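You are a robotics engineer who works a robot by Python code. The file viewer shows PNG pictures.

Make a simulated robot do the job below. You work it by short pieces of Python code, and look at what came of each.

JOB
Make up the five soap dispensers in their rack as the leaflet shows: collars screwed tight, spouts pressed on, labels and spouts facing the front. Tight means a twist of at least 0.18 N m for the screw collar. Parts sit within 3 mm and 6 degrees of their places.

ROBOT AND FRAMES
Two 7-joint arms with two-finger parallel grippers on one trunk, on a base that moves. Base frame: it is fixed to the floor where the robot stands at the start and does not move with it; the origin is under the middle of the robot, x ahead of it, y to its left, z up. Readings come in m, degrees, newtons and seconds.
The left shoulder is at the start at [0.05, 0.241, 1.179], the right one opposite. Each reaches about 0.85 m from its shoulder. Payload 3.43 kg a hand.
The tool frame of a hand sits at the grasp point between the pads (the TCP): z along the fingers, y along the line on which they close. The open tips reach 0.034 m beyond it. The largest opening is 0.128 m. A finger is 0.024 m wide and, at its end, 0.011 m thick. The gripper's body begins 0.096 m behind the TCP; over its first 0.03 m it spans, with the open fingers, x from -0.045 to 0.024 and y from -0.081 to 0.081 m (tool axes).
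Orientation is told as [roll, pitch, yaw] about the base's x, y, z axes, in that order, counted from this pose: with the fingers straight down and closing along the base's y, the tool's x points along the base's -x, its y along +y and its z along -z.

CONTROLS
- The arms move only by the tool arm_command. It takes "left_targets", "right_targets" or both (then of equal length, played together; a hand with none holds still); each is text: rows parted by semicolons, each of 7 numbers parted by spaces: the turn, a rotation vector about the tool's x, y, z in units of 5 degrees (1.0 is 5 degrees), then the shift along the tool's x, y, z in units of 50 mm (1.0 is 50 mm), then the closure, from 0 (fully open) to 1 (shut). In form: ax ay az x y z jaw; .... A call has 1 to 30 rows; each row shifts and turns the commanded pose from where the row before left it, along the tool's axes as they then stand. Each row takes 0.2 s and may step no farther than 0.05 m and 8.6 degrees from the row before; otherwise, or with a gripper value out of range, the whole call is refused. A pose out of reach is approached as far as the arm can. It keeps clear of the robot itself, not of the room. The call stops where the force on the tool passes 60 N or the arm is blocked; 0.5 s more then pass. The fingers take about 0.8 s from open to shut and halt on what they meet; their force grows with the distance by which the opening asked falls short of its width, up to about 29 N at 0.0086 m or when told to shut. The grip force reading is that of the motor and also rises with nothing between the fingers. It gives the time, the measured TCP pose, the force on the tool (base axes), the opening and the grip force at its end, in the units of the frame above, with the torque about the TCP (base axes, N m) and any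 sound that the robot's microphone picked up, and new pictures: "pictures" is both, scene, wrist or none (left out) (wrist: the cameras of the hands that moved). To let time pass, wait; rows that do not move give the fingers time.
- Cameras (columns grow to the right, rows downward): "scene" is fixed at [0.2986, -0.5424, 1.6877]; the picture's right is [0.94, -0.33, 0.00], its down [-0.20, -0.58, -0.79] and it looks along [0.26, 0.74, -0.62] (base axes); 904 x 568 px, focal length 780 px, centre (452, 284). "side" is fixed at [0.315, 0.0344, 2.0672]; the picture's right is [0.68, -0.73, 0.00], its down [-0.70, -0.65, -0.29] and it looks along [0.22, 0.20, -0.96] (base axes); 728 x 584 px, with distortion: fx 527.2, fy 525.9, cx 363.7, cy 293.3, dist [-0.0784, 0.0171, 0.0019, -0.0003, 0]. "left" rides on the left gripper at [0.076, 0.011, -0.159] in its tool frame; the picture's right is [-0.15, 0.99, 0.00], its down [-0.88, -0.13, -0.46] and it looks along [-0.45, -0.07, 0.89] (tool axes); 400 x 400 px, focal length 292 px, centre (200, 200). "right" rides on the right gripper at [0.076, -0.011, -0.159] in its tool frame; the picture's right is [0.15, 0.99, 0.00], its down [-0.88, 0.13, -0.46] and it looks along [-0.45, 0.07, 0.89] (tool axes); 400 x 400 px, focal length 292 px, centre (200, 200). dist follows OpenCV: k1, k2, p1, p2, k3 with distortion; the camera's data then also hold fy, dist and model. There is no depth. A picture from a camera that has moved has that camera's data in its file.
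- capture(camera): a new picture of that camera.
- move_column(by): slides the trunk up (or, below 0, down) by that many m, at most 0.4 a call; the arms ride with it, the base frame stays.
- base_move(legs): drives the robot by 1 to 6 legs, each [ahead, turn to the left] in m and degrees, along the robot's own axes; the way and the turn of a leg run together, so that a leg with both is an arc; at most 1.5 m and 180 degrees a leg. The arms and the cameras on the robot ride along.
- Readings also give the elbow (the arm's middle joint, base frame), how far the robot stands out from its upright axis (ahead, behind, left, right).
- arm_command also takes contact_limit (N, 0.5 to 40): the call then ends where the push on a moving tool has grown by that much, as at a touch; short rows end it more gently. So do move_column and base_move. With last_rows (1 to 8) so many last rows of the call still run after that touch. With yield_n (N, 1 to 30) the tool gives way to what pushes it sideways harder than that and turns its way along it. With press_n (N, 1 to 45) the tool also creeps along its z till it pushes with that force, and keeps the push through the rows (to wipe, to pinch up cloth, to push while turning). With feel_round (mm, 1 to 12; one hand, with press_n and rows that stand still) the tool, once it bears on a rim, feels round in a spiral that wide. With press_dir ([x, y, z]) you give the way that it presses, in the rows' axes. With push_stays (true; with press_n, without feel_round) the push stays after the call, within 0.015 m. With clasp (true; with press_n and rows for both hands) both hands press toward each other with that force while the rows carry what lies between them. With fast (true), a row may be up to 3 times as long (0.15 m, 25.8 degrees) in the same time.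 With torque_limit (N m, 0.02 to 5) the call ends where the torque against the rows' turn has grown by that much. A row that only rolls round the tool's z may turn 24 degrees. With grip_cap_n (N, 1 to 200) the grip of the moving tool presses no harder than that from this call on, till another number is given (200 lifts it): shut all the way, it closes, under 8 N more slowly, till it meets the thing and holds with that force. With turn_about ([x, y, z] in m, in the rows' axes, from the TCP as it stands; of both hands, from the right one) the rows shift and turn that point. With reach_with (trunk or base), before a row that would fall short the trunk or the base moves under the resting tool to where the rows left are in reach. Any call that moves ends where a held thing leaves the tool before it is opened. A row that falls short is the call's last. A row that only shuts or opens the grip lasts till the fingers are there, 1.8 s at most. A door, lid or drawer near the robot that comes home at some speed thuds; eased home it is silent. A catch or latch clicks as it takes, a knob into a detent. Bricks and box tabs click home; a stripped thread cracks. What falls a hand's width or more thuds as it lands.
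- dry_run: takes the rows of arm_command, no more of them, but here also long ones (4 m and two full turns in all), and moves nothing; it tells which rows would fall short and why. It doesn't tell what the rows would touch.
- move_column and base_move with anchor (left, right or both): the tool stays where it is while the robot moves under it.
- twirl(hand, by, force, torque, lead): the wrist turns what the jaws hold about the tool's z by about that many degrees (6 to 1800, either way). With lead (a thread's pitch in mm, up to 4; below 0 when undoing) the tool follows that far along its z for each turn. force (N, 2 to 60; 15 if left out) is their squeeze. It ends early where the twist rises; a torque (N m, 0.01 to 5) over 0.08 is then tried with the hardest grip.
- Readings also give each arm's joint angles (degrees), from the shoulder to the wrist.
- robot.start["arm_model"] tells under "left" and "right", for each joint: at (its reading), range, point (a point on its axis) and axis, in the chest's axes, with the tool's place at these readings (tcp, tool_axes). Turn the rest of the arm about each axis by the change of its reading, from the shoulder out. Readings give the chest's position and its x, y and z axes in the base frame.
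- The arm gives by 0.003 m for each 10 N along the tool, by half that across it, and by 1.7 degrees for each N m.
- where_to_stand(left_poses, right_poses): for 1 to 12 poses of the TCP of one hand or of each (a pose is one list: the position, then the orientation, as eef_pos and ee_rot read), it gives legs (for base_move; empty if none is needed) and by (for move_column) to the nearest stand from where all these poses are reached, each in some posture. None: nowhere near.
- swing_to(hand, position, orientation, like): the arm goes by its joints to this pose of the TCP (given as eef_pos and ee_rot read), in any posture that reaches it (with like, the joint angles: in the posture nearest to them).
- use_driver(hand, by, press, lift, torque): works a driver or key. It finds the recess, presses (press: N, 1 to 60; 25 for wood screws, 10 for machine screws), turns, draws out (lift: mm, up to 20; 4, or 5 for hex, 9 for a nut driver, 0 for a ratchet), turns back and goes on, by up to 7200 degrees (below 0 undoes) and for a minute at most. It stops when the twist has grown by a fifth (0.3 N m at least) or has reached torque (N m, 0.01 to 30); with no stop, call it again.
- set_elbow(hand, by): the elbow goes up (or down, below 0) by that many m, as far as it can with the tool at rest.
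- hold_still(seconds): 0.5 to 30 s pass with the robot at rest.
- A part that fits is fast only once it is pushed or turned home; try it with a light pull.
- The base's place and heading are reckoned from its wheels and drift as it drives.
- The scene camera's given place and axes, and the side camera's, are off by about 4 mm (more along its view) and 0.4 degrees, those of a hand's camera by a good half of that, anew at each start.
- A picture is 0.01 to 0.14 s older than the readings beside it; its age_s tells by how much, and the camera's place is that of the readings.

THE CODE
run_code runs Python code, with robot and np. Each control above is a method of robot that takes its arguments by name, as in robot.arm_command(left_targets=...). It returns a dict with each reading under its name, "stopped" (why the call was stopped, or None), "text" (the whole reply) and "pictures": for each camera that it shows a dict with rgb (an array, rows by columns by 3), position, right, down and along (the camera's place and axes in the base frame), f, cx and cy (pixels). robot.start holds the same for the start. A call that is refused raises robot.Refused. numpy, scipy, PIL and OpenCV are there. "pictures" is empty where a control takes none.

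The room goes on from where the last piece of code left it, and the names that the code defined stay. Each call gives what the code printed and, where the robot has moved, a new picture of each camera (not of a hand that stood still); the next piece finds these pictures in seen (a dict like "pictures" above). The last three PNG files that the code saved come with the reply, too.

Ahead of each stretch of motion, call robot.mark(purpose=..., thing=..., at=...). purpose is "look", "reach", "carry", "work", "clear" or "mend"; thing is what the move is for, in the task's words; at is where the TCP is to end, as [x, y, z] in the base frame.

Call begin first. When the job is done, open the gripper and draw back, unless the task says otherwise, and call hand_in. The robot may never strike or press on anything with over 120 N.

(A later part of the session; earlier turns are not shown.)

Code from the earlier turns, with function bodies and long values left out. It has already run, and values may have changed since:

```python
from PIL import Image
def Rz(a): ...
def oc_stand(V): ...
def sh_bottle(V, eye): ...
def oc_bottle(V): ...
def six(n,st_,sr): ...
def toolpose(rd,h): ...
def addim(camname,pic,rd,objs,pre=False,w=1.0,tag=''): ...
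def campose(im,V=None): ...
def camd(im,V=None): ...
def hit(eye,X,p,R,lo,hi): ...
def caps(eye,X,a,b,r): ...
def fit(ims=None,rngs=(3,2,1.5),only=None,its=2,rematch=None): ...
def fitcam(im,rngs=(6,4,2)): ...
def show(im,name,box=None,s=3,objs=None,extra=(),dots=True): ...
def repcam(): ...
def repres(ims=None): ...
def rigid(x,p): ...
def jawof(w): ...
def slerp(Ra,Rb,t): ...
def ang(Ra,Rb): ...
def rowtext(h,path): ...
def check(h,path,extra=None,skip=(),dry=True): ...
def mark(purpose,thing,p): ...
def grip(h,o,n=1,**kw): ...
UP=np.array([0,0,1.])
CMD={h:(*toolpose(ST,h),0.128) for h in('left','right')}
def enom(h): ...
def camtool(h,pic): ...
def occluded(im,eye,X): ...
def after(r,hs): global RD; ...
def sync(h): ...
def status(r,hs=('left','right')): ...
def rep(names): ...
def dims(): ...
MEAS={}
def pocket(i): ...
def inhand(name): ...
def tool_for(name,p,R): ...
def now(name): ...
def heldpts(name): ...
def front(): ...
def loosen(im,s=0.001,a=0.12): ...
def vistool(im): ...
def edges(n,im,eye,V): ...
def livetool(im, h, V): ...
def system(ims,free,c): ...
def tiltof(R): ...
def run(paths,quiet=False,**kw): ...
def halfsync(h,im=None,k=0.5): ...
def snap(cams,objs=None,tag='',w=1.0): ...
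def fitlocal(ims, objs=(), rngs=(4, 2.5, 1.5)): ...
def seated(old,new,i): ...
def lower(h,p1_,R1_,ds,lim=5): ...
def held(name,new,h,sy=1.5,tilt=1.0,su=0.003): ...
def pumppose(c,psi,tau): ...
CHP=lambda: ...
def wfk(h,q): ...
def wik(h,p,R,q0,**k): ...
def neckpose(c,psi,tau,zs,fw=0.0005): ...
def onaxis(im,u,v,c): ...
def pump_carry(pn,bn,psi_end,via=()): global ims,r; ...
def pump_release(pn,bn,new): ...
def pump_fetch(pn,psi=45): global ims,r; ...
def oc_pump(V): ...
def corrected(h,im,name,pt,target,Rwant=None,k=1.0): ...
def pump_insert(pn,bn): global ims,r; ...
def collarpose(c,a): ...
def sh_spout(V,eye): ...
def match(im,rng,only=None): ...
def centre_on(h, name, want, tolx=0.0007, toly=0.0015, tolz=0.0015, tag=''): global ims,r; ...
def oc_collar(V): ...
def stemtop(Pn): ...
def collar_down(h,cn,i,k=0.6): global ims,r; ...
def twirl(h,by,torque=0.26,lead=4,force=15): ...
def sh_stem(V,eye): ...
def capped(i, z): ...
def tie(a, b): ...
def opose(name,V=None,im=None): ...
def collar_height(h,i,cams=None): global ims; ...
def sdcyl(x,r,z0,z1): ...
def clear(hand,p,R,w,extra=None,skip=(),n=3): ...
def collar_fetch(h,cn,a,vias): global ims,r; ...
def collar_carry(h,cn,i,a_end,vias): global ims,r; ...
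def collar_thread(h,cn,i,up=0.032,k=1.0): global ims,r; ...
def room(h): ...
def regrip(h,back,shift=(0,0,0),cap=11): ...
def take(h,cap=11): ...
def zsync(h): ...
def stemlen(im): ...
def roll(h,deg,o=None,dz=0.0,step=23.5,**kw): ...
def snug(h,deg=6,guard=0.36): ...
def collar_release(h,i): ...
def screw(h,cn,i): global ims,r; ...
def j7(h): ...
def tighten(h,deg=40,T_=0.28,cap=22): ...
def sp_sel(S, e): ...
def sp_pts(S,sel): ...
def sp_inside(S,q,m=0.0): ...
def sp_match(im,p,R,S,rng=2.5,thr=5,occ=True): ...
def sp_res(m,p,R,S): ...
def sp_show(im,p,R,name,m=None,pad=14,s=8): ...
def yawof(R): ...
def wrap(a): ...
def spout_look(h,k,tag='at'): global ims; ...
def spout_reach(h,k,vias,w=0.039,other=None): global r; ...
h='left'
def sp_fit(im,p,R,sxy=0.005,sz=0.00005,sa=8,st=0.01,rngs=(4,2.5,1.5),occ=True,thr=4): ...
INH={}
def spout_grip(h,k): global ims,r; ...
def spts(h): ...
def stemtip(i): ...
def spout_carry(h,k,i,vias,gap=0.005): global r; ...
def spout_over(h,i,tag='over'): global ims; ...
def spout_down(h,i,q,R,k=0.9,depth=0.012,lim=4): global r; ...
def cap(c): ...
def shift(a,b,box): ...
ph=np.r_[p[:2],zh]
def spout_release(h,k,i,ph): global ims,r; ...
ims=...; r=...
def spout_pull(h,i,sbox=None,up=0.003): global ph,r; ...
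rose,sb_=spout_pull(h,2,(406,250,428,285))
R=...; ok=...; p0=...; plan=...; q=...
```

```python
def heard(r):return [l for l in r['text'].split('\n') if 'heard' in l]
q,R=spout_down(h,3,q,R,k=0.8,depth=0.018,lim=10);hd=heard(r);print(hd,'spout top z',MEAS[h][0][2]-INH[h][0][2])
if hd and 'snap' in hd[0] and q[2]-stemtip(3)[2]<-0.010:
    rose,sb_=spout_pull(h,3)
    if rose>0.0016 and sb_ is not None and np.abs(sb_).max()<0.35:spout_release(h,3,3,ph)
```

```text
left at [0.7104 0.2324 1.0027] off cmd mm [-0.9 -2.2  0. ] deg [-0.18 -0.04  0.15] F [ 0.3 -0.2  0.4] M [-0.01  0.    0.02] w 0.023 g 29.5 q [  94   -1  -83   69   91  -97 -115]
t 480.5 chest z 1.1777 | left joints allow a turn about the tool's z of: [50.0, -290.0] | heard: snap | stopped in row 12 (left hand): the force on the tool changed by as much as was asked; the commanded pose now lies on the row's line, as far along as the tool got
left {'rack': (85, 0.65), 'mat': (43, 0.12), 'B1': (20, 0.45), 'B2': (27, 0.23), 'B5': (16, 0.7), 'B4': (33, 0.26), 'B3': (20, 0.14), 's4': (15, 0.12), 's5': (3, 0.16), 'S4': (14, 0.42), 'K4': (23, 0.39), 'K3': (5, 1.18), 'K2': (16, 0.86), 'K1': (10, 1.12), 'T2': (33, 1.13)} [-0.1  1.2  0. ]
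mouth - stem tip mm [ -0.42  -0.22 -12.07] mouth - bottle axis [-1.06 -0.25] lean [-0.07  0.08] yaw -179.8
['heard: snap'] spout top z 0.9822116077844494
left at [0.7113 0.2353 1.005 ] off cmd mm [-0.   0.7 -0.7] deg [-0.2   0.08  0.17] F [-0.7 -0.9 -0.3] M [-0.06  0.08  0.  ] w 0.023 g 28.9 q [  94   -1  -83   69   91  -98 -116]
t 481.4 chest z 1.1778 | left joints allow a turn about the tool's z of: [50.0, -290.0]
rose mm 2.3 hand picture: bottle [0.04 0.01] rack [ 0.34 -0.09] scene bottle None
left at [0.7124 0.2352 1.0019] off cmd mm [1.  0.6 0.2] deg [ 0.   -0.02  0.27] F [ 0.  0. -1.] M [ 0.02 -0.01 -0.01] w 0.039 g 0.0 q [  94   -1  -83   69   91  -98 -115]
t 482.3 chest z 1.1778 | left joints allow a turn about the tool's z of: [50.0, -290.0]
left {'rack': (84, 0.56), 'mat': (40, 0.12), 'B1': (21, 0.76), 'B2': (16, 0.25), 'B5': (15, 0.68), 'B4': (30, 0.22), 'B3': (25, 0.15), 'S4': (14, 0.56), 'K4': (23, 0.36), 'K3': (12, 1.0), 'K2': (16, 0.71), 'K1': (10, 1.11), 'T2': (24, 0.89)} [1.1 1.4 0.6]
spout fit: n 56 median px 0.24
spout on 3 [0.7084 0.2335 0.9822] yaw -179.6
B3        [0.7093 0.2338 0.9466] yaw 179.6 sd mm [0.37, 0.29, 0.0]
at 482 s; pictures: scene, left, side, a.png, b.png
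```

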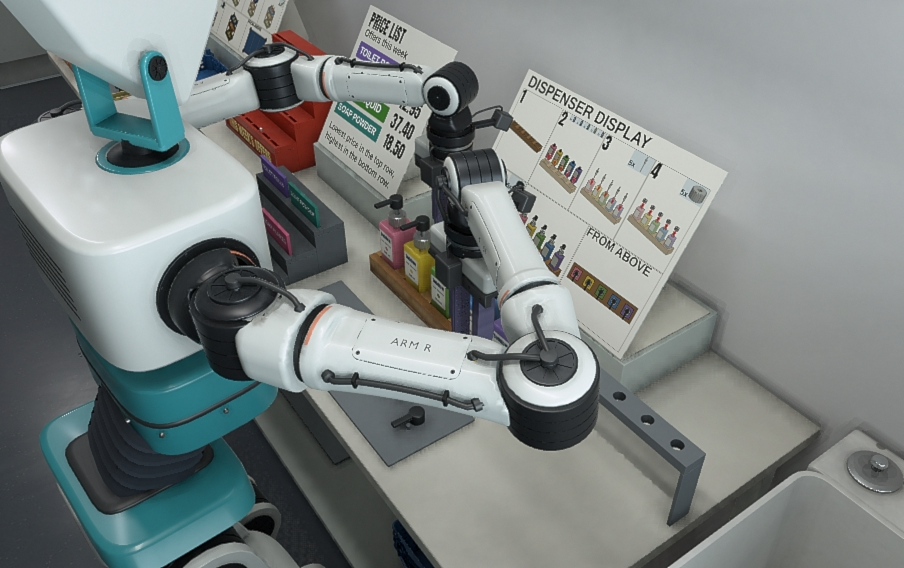

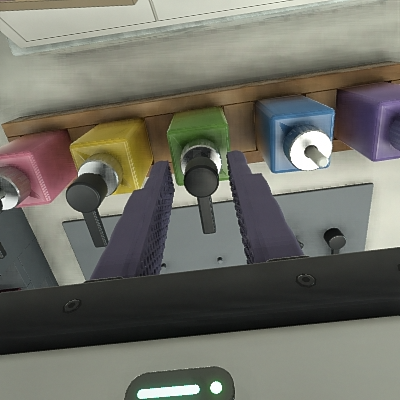

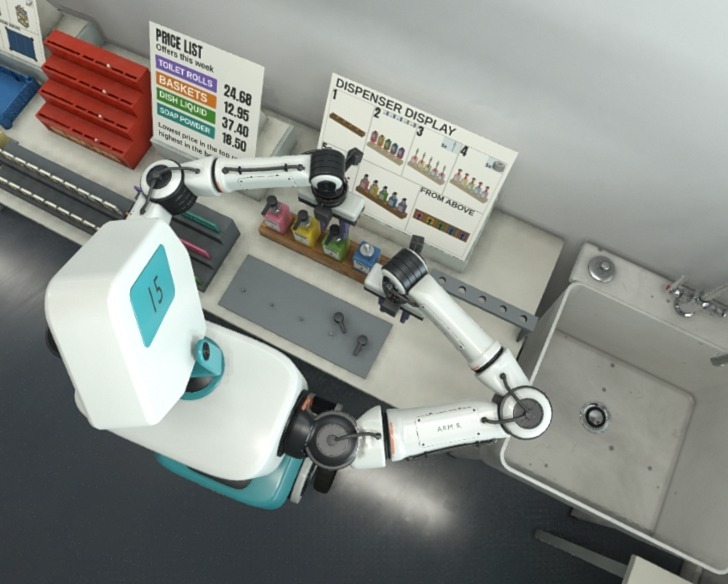

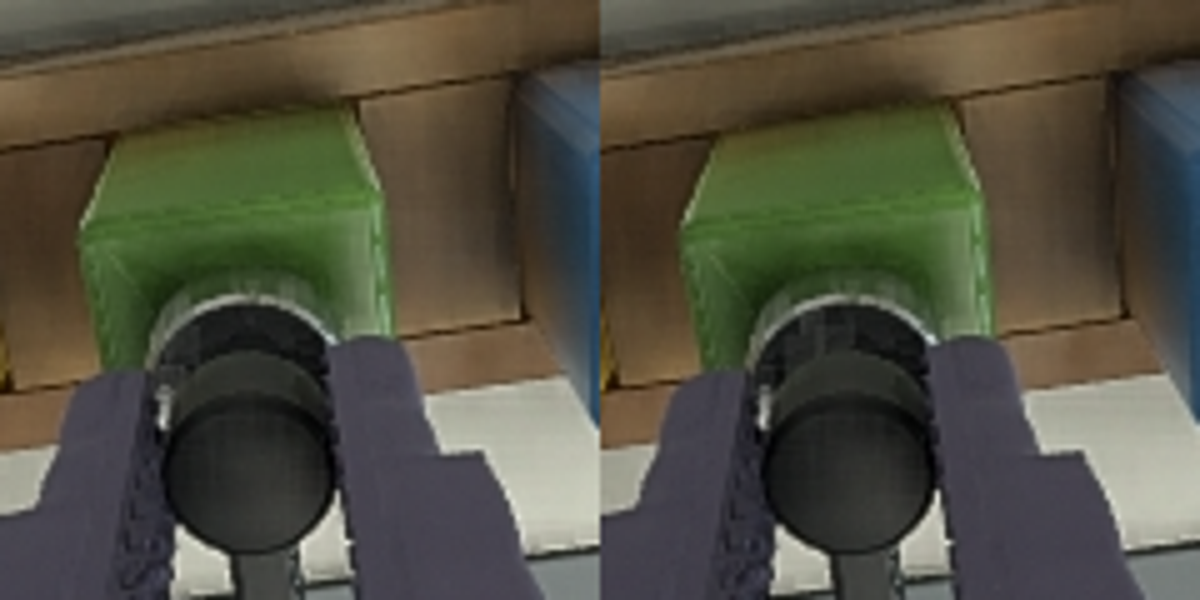

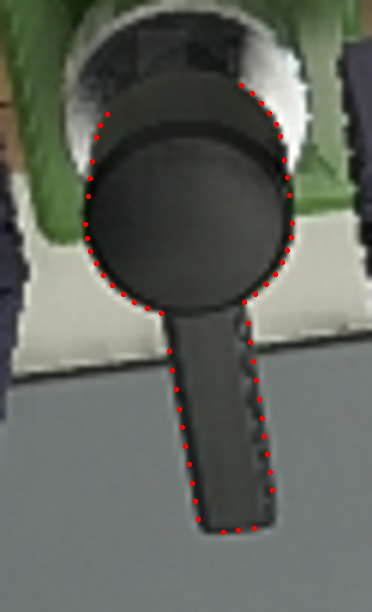

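```python
p0,R0l,o=CMD['left']
pathL=plan('left',[(p0+UP*0.045,R0l,None),(np.array([0.63,0.30,1.06]),Rz(8)@R0l,None),(np.array([0.56,0.47,1.06]),Rz(30)@R0l,None)],blend=[0.02,0.06])
okL=check('left',pathL)
h='right';p0=CMD[h][0];print(p0,opose('s5')[0])
if okL:
    ok=spout_reach(h,5,[],other={'left':pathL})
    if ok:p,R,e,da=spout_look(h,5)
```

```text
left 10 rows; nearest: [(0.0074, 'T3', 0), (0.017, 'S3', 0), (0.0344, 'K3', 0), (0.0386, 'T2', 0)]
every row is in reach
[0.6  0.03 1.  ] [0.537  0.0764 0.8421]
right 6 rows; nearest: [(0.0068, 'table', 5), (0.0077, 's5', 4), (0.0114, 's4', 4), (0.0126, 'stud', 5)]
every row is in reach
right at [0.5341 0.0764 0.8611] off cmd mm [-3.  -0.   0.3] deg [ 0.43 -0.1  -0.15] F [0.4 0.8 0.5] M [0.01 0.02 0.  ] w 0.0386 g 0.1 q [  75   58  -94  139 -108   85   91]
left at [0.5602 0.4711 1.0608] off cmd mm [0.2 1.1 0.8] deg [-0.11  0.04 -0.  ] F [ 0.1 -0.2  1. ] M [ 0.01  0.03 -0.01] w 0.039 g 0.1 q [ 101   50  -77  122  108 -104  -81]
t 484.8 chest z 1.1752 | left joints allow a turn about the tool's z of: [90.0, -260.0] | right joints allow a turn about the tool's z of: [80.0, -270.0]
right {'mat': (39, 0.09), 's4': (32, 0.88), 's5': (22, 1.12)} [ 0.6 -1.4 -0.1]
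spout fit: n 55 median px 0.14
spout [0.5373 0.0757 0.8421] yaw 179.4 in tool mm [ 1.61  0.19 18.4 ] yaw off 2.9 lean [0.19 0.41]
at 485 s; pictures: scene, right, left, side, a.png
```

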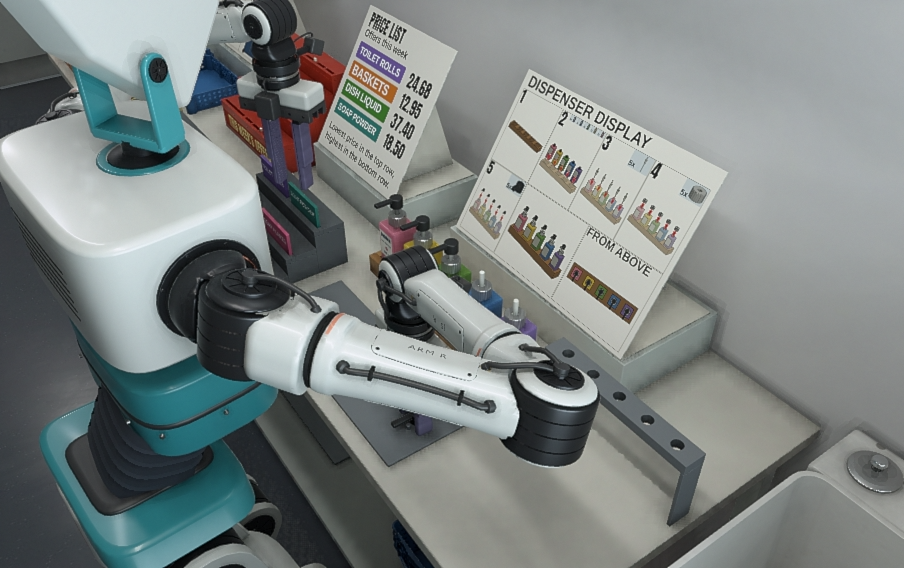

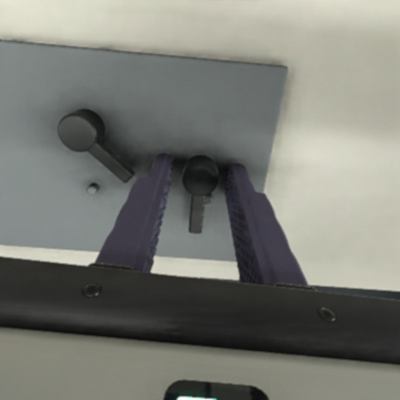

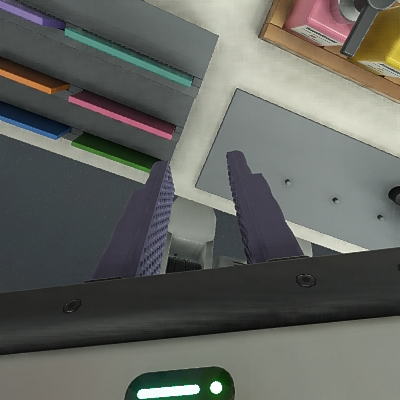

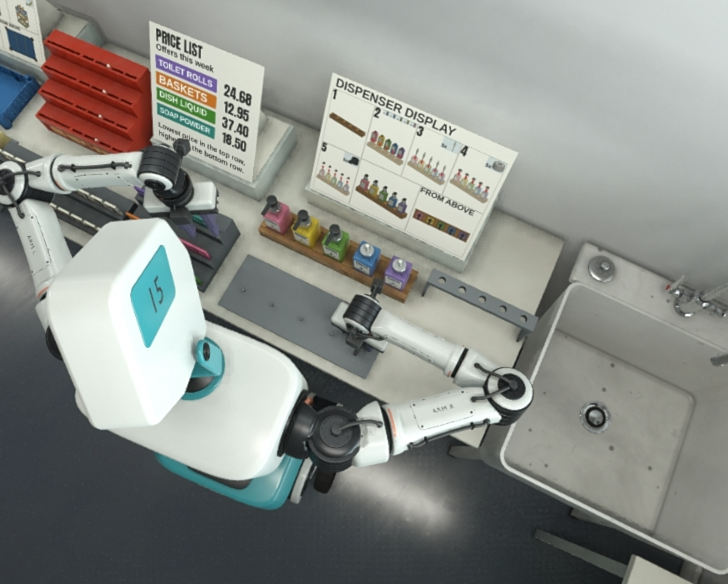

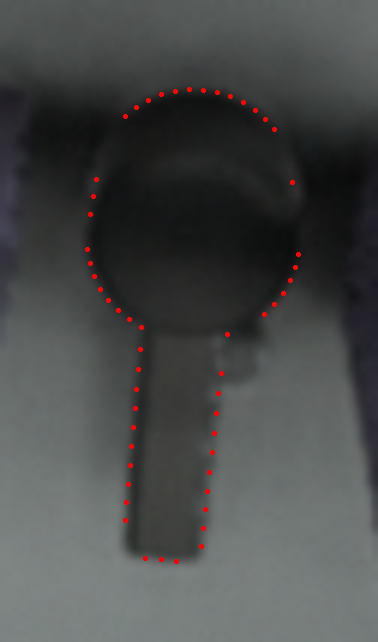

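```python
ok=spout_grip(h,5);print(ok)
if ok:
    p0=CMD[h][0]
    ok=spout_carry(h,5,5,[(p0+UP*0.055,0.0),((0.61,0.073,1.045),0.6)])
    if ok:
        q,R=spout_over(h,5);rep(['B5','S5']);show(ims[0],'b.png',(120,90,280,280),5)
```

```text
spout fit: n 55 median px 0.14
right at [0.5341 0.0764 0.8611] off cmd mm [-3.  -0.   0.3] deg [ 0.43 -0.1  -0.14] F [-0.3  0.4 -0.3] M [-0.01 -0.02 -0.01] w 0.0229 g 28.9 q [  75   58  -94  139 -108   85   91]
t 485.5 chest z 1.1752 | right joints allow a turn about the tool's z of: [80.0, -270.0]
right {'mat': (42, 0.11), 's4': (34, 0.88)} [ 0.6 -1.4 -0.2]
spout fit: n 57 median px 0.22
before [ 1.61  0.19 18.4 ] in hand [ 1.28  0.05 19.01] yaw off 3.2
True
right 10 rows; nearest: [(0.005, 'S5', 9), (0.0104, 'stud', 0), (0.0193, 's4', 0), (0.0194, 'table', 0)]
every row is in reach
right at [0.7074 0.0701 1.0189] off cmd mm [0.2 0.6 0.2] deg [0.16 0.11 0.25] F [ 1.  -0.3  0.3] M [0.   0.   0.01] w 0.0229 g 28.9 q [ 94  47 -82 102 -84 100  65]
t 487.9 chest z 1.1757 | right joints allow a turn about the tool's z of: [110.0, -230.0]
right {'rack': (58, 0.5), 'mat': (19, 0.07), 'stand': (17, 0.13), 'B5': (20, 0.12), 'B4': (34, 0.51), 'B3': (20, 0.46), 's4': (8, 0.56), 'K5': (10, 1.15), 'S4': (14, 0.22), 'K4': (23, 0.28), 'K3': (8, 0.83)} [-0.6  0.6  0.9]
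mouth - stem tip mm [-0.9   1.29  4.68] mouth - bottle axis [-1.7   1.01] lean [ 0.1  -0.16] yaw -179.6
B5        [0.7094 0.0698 0.9466] yaw 180.6 sd mm [0.48, 0.32, 0.0] 
S5        [0.7086 0.0695 0.9486] yaw -0.0 sd mm [0.21, 0.28, 0.0]
at 488 s; pictures: scene, right, side, a.png, b.png
```

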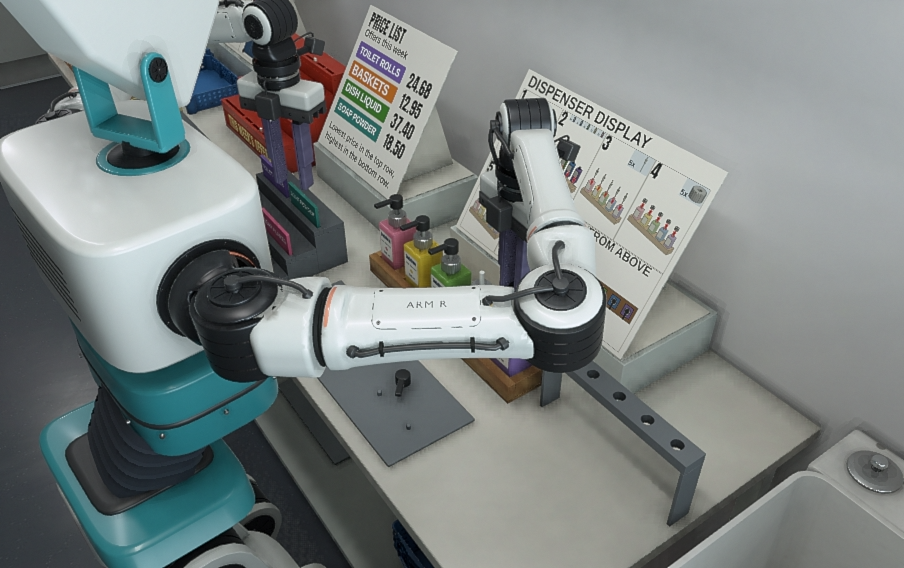

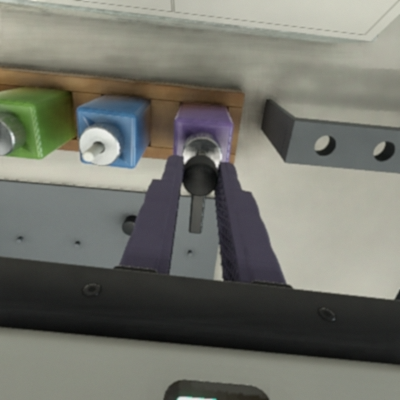

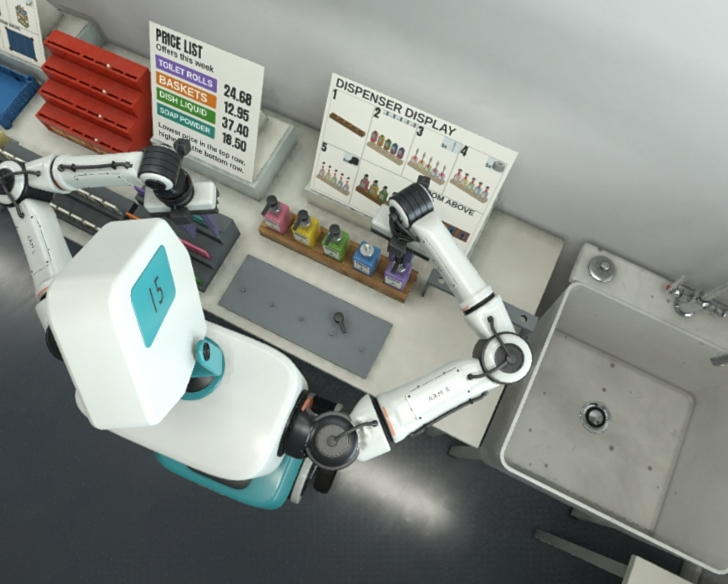

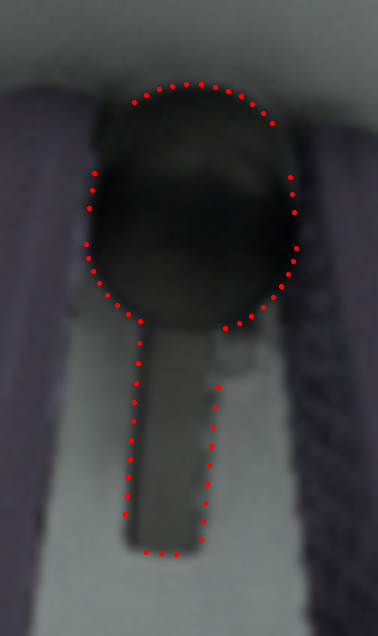

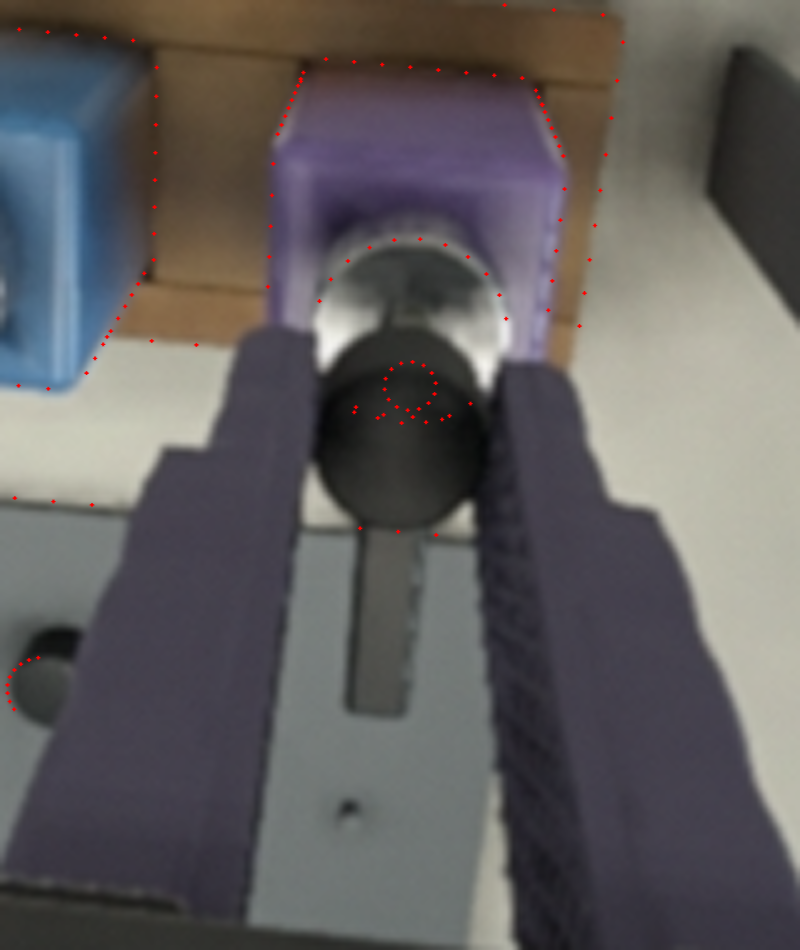

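```python
q,R=spout_down(h,5,q,R,k=0.85,depth=0.018,lim=10);hd=heard(r);print(hd,'spout top z',MEAS[h][0][2]-INH[h][0][2])
if hd and 'snap' in hd[0] and q[2]-stemtip(5)[2]<-0.0095:
    rose,sb_=spout_pull(h,5)
    if rose>0.0016 and sb_ is not None and np.abs(sb_).max()<0.35:spout_release(h,5,5,ph)
```

```text
right at [0.7069 0.0697 1.0014] off cmd mm [-1.5  1.1  0.1] deg [0.25 0.19 0.25] F [-0.7  0.5  3.4] M [-0.06  0.01 -0.01] w 0.0229 g 29.2 q [ 92  48 -82 103 -86  99  64]
t 491.0 chest z 1.1756 | right joints allow a turn about the tool's z of: [100.0, -230.0] | heard: snap | stopped in row 12 (right hand): the force on the tool changed by as much as was asked; the commanded pose now lies on the row's line, as far along as the tool got
right {'rack': (54, 0.46), 'mat': (19, 0.08), 'stand': (20, 0.13), 'B5': (23, 0.09), 'B4': (34, 0.47), 'B3': (15, 0.5), 's4': (8, 0.62), 'K5': (3, 1.5), 'S4': (14, 0.59), 'K4': (22, 0.36)} [-0.  -0.   0.4]
mouth - stem tip mm [ -0.65  -0.09 -12.78] mouth - bottle axis [-1.98 -0.39] lean [ 0.13 -0.06] yaw -179.7
['heard: snap'] spout top z 0.9823568198437052
right at [0.7063 0.0683 1.0038] off cmd mm [-2.  -0.2 -0.6] deg [0.28 0.29 0.29] F [-0.  -0.4 -0.7] M [-0.01 -0.03  0.  ] w 0.0229 g 28.7 q [ 93  48 -82 103 -86  99  64]
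t 491.8 chest z 1.1756 | right joints allow a turn about the tool's z of: [110.0, -230.0]
rose mm 2.4 hand picture: bottle [-0.06 -0.06] rack [-0.1  -0.75] scene bottle None
right at [0.7079 0.0684 0.9999] off cmd mm [-0.4 -0.2 -0.5] deg [0.36 0.36 0.24] F [-0.9 -0.3 -0.5] M [ 0.01  0.01 -0.01] w 0.0387 g 0.2 q [ 92  48 -82 103 -86  98  64]
t 492.9 chest z 1.1756 | right joints allow a turn about the tool's z of: [110.0, -230.0]
right {'rack': (56, 0.51), 'mat': (32, 0.17), 'stand': (24, 0.13), 'B5': (27, 0.25), 'B4': (33, 0.4), 'B3': (15, 0.49), 'K5': (12, 0.53), 'S4': (14, 0.68), 'K4': (23, 0.59)} [-0.9  0.3  0.2]
spout fit: n 56 median px 0.19
spout on 5 [0.7084 0.0693 0.9824] yaw -179.7
B5        [0.7095 0.0695 0.9466] yaw 181.0 sd mm [0.36, 0.34, 0.0]
at 493 s; pictures: scene, right, side, a.png, b.png
```

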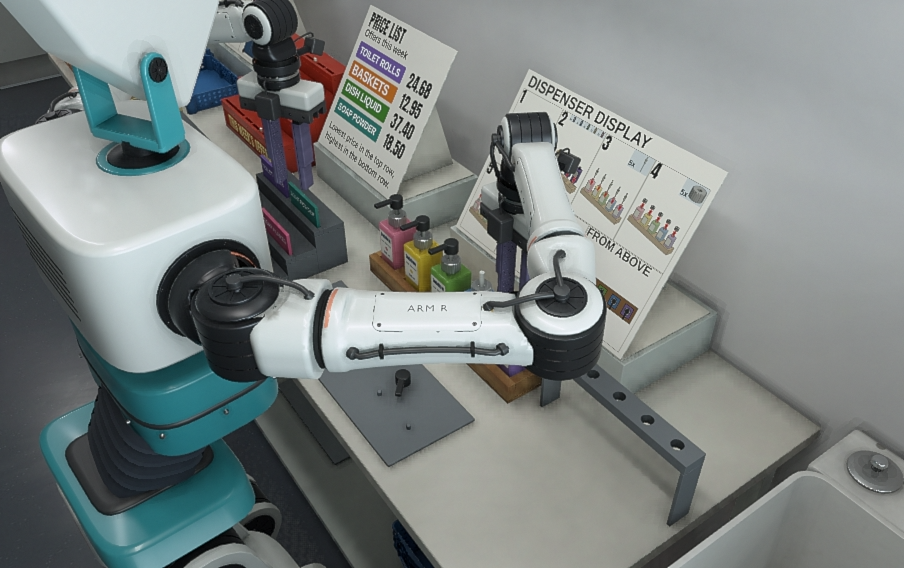

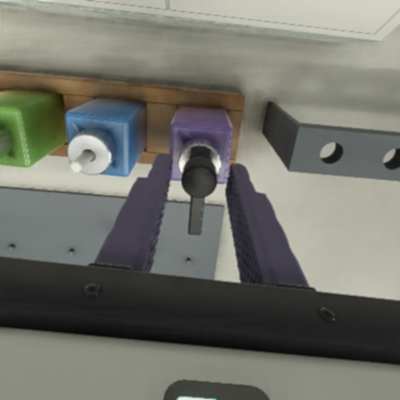

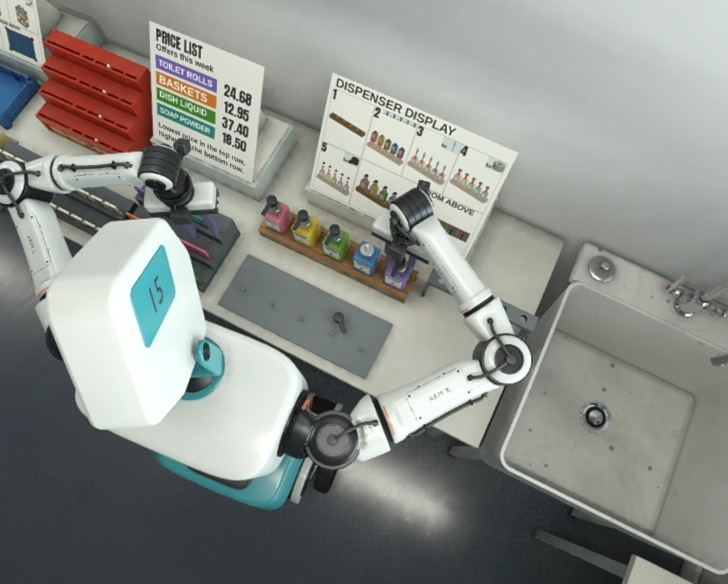

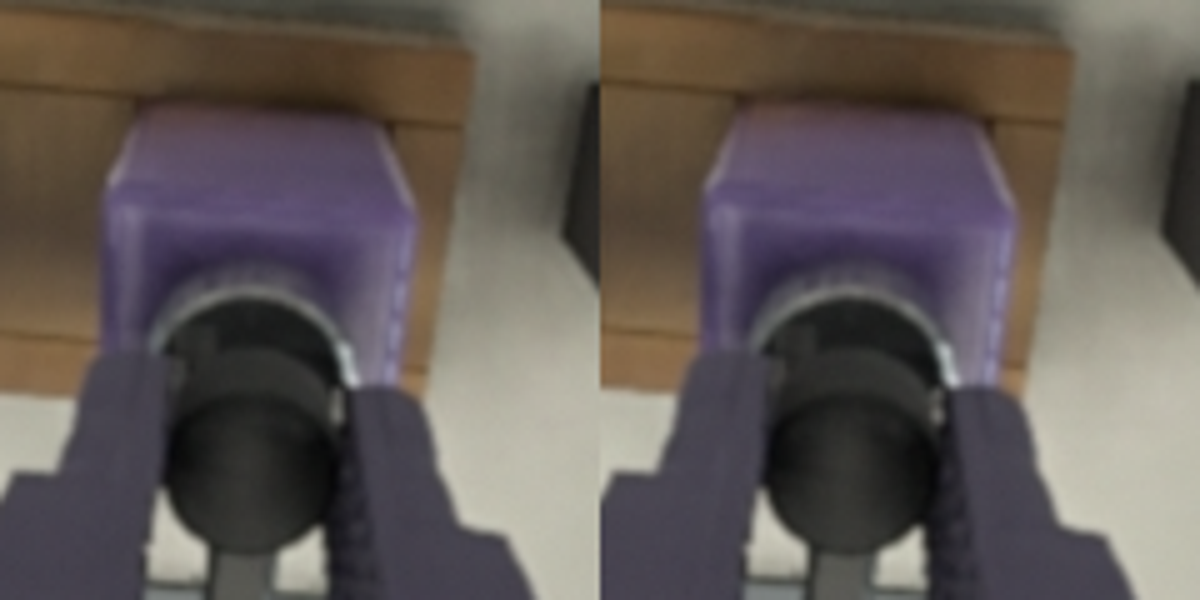

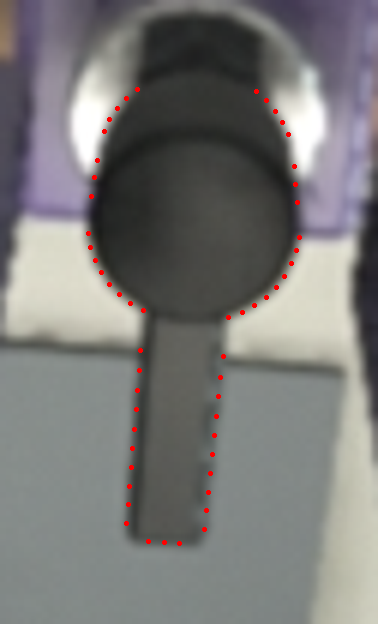

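```python
p0=CMD[h][0]
ok=spout_reach(h,4,[(p0+UP*0.04,0.0),((0.61,0.12,1.04),0.6)])
if ok:p,R,e,da=spout_look(h,4)
```

```text
right 12 rows; nearest: [(0.0068, 'table', 11), (0.0072, 'T5', 0), (0.0077, 's4', 10), (0.0116, 'stud', 11)]
every row is in reach
right at [0.5599 0.156  0.8612] off cmd mm [-1.6  2.5  0.4] deg [0.29 0.06 0.08] F [-0.4 -0.3  0.1] M [-0.01 -0.01 -0.03] w 0.0387 g 0.2 q [  77   39  -93  128 -105   87   47]
t 495.9 chest z 1.1735 | right joints allow a turn about the tool's z of: [130.0, -220.0]
right {'rack': (13, 0.72), 'mat': (33, 0.13), 's4': (40, 0.78)} [ 0.6 -1.   0.4]
spout fit: n 61 median px 0.17
spout [0.5618 0.1527 0.8421] yaw -131.9 in tool mm [-2.23  3.33 18.24] yaw off -0.2 lean [-0.05  0.36]
at 496 s; pictures: scene, right, side, a.png
```

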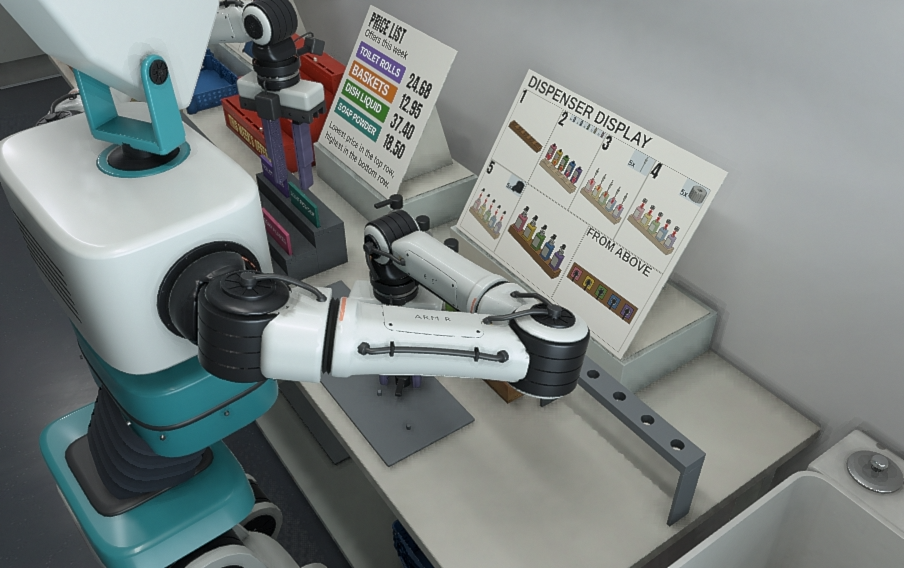

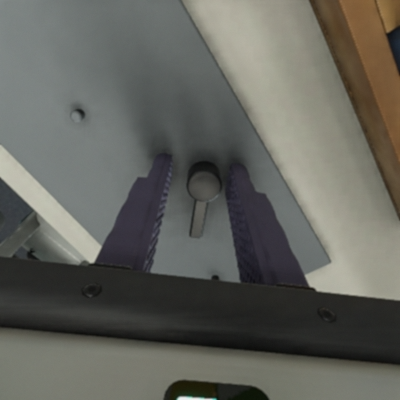

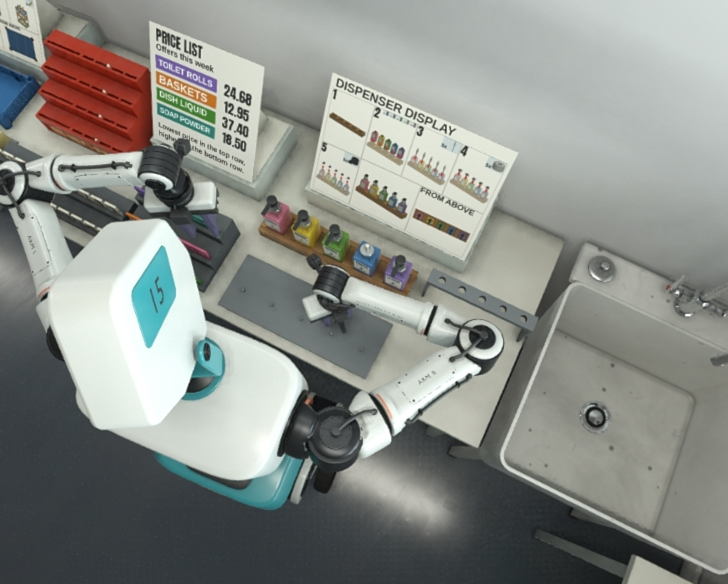

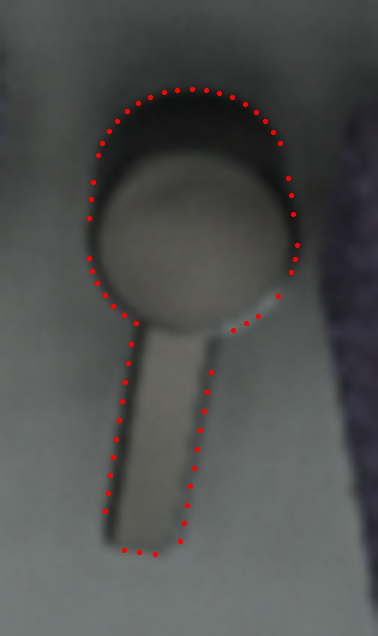

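```python
pc,Rc_,o=CMD[h];r=run({h:[(pc+Rc_@(0.8*e*[1,1,0]),Rc_,o)]},quiet=True)
p,R,e,da=spout_look(h,4)
if np.abs(e[:2]).max()<0.0022:
    ok=spout_grip(h,4);print(ok)
    if ok:
        p0=CMD[h][0]
        ok=spout_carry(h,4,4,[(p0+UP*0.055,0.0),((0.615,0.152,1.045),0.7)])
        if ok:q,R=spout_over(h,4);rep(['B4','S4'])
```

```text
right {'rack': (13, 1.05), 'mat': (32, 0.06), 's4': (41, 0.62)} [ 1.1 -0.7  0.6]
spout fit: n 62 median px 0.24
spout [0.5617 0.1533 0.8421] yaw -132.0 in tool mm [-0.57  0.84 18.59] yaw off -0.3 lean [0.02 0.31]
spout fit: n 62 median px 0.24
right at [0.5602 0.1544 0.8615] off cmd mm [-2.1  4.1  0.7] deg [0.3  0.04 0.14] F [-0.2 -0.2  0.2] M [0.01 0.03 0.02] w 0.0233 g 28.7 q [  77   40  -93  128 -105   87   46]
t 497.2 chest z 1.1735 | right joints allow a turn about the tool's z of: [130.0, -220.0]
right {'rack': (13, 0.95), 'mat': (37, 0.07)} [ 1.2 -0.7  0.6]
spout fit: n 61 median px 0.34
before [-0.57  0.84 18.59] in hand [-1.19 -0.01 19.39] yaw off 0.2
True
right 11 rows; nearest: [(0.005, 'S4', 10), (0.0186, 'table', 0), (0.0197, 'stud', 0), (0.0293, 'K4', 10)]
every row is in reach
right at [0.7087 0.1499 1.0173] off cmd mm [-0.8 -1.5 -1.8] deg [0.45 0.14 0.32] F [-0.2  1.3 -0.4] M [0.02 0.01 0.  ] w 0.0233 g 29.7 q [ 93  34 -81  97 -86 100  69]
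t 499.8 chest z 1.1792 | right joints allow a turn about the tool's z of: [100.0, -240.0]
right {'rack': (60, 0.67), 'mat': (22, 0.1), 'stand': (9, 0.14), 'B2': (18, 0.48), 'B5': (28, 0.32), 'B4': (22, 0.16), 'B3': (27, 0.32), 'K5': (6, 0.71), 'K4': (7, 1.44), 'K3': (15, 0.88), 'K2': (6, 0.4), 'T3': (37, 1.19), 'T5': (40, 1.33)} [-0.3  0.2 -0. ]
mouth - stem tip mm [-0.95 -0.82  3.23] mouth - bottle axis [-2.03 -0.81] lean [ 0.08 -0.47] yaw -179.6
B4        [0.7096 0.1515 0.9466] yaw 179.2 sd mm [0.49, 0.3, 0.0] 
S4        [0.7085 0.1515 0.9486] yaw -0.0 sd mm [0.19, 0.35, 0.0]
at 500 s; pictures: scene, right, side, a.png
```

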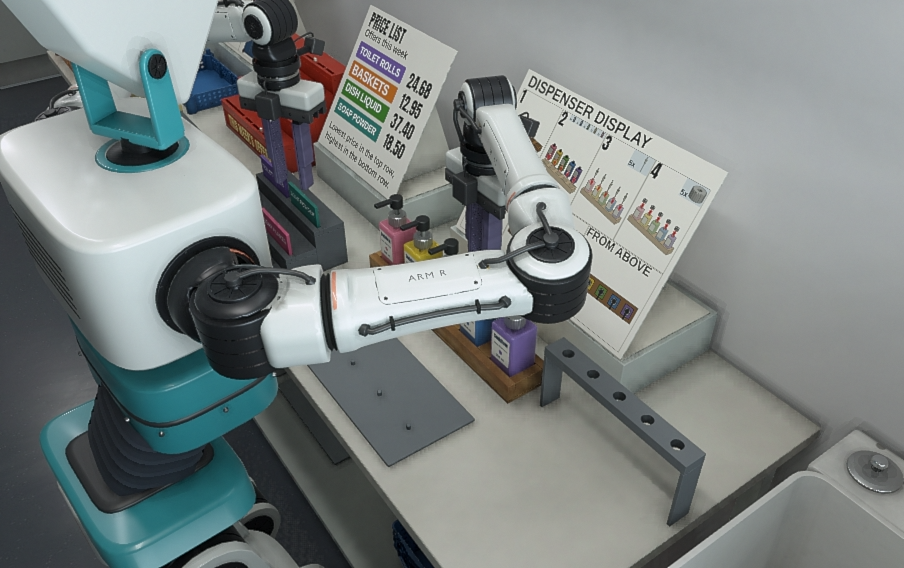

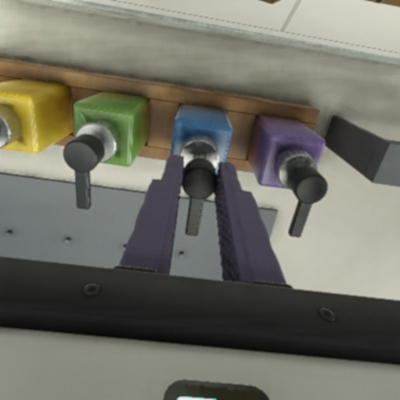

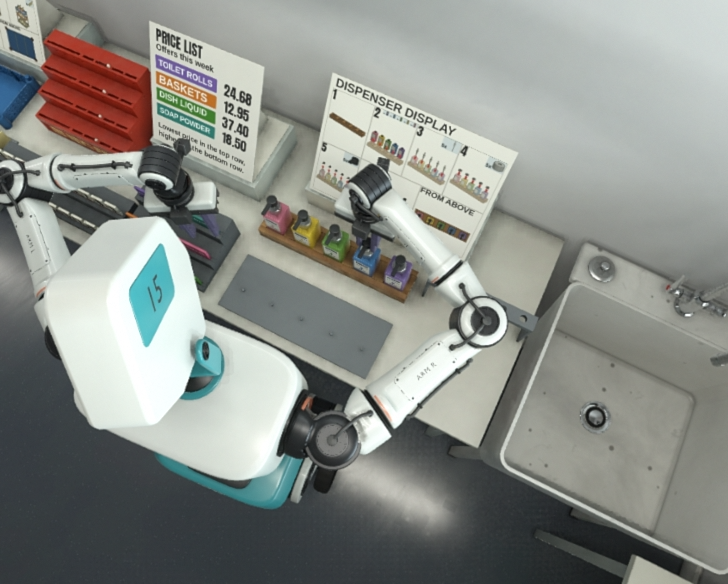

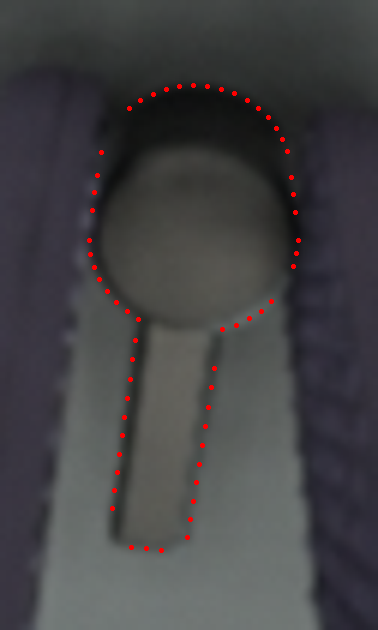

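```python
q,R=spout_down(h,4,q,R,k=0.65,depth=0.018,lim=10);hd=heard(r);print(hd,'spout top z',MEAS[h][0][2]-INH[h][0][2])
if hd and 'snap' in hd[0] and q[2]-stemtip(4)[2]<-0.0095:
    rose,sb_=spout_pull(h,4)
    if rose>0.0016 and sb_ is not None and np.abs(sb_).max()<0.35:spout_release(h,4,4,ph)
```

```text
right at [0.7088 0.1532 1.0019] off cmd mm [-1.7  1.   3. ] deg [ 0.24 -0.04  0.02] F [ 1.4 -2.8  6.4] M [-0.19  0.    0.08] w 0.0233 g 29.0 q [ 92  34 -82  97 -88  99  70]
t 502.5 chest z 1.1794 | right joints allow a turn about the tool's z of: [100.0, -240.0] | heard: snap
right {'rack': (59, 0.84), 'mat': (22, 0.05), 'stand': (5, 0.56), 'B2': (15, 0.62), 'B5': (28, 0.21), 'B4': (22, 0.17), 'B3': (27, 0.37), 'K5': (5, 0.45), 'K4': (5, 1.25), 'K3': (15, 1.02), 'T3': (29, 1.19), 'T5': (24, 0.9)} [0.4 0.2 0.2]
mouth - stem tip mm [ -0.79   1.37 -12.29] mouth - bottle axis [-1.79  0.77] lean [-0.1   0.01] yaw 180.0
['heard: snap'] spout top z 0.9825526912796785
right at [0.7075 0.1535 1.0052] off cmd mm [-3.   1.4  0.2] deg [0.11 0.11 0.02] F [-0.4 -0.6 -0.4] M [-0.17 -0.01  0.03] w 0.0233 g 29.6 q [ 92  34 -82  97 -87  99  70]
t 503.3 chest z 1.1791 | right joints allow a turn about the tool's z of: [100.0, -240.0]
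rose mm 3.2 hand picture: bottle [-0.16  0.  ] rack [ 0.13 -1.01] scene bottle None
right at [0.7093 0.1527 1.0002] off cmd mm [-1.2  0.6 -0.8] deg [0.15 0.28 0.04] F [0.1 0.2 0.1] M [-0.02 -0.    0.  ] w 0.0392 g 0.0 q [ 92  34 -82  97 -88  99  70]
t 504.3 chest z 1.1792 | right joints allow a turn about the tool's z of: [100.0, -240.0]
right {'rack': (52, 0.86), 'mat': (17, 0.05), 'stand': (5, 0.13), 'B2': (14, 0.57), 'B5': (24, 0.28), 'B4': (26, 0.22), 'B3': (27, 0.28), 'K5': (5, 0.65), 'K4': (11, 0.33), 'K3': (15, 1.08), 'T3': (31, 0.98), 'T5': (26, 0.98)} [-0.1  0.3 -0.3]
spout fit: n 56 median px 0.14
spout on 4 [0.7086 0.1518 0.9826] yaw 179.9
B4        [0.7094 0.1516 0.9466] yaw 180.3 sd mm [0.36, 0.31, 0.0]
at 504 s; pictures: scene, right, side, a.png, b.png
```

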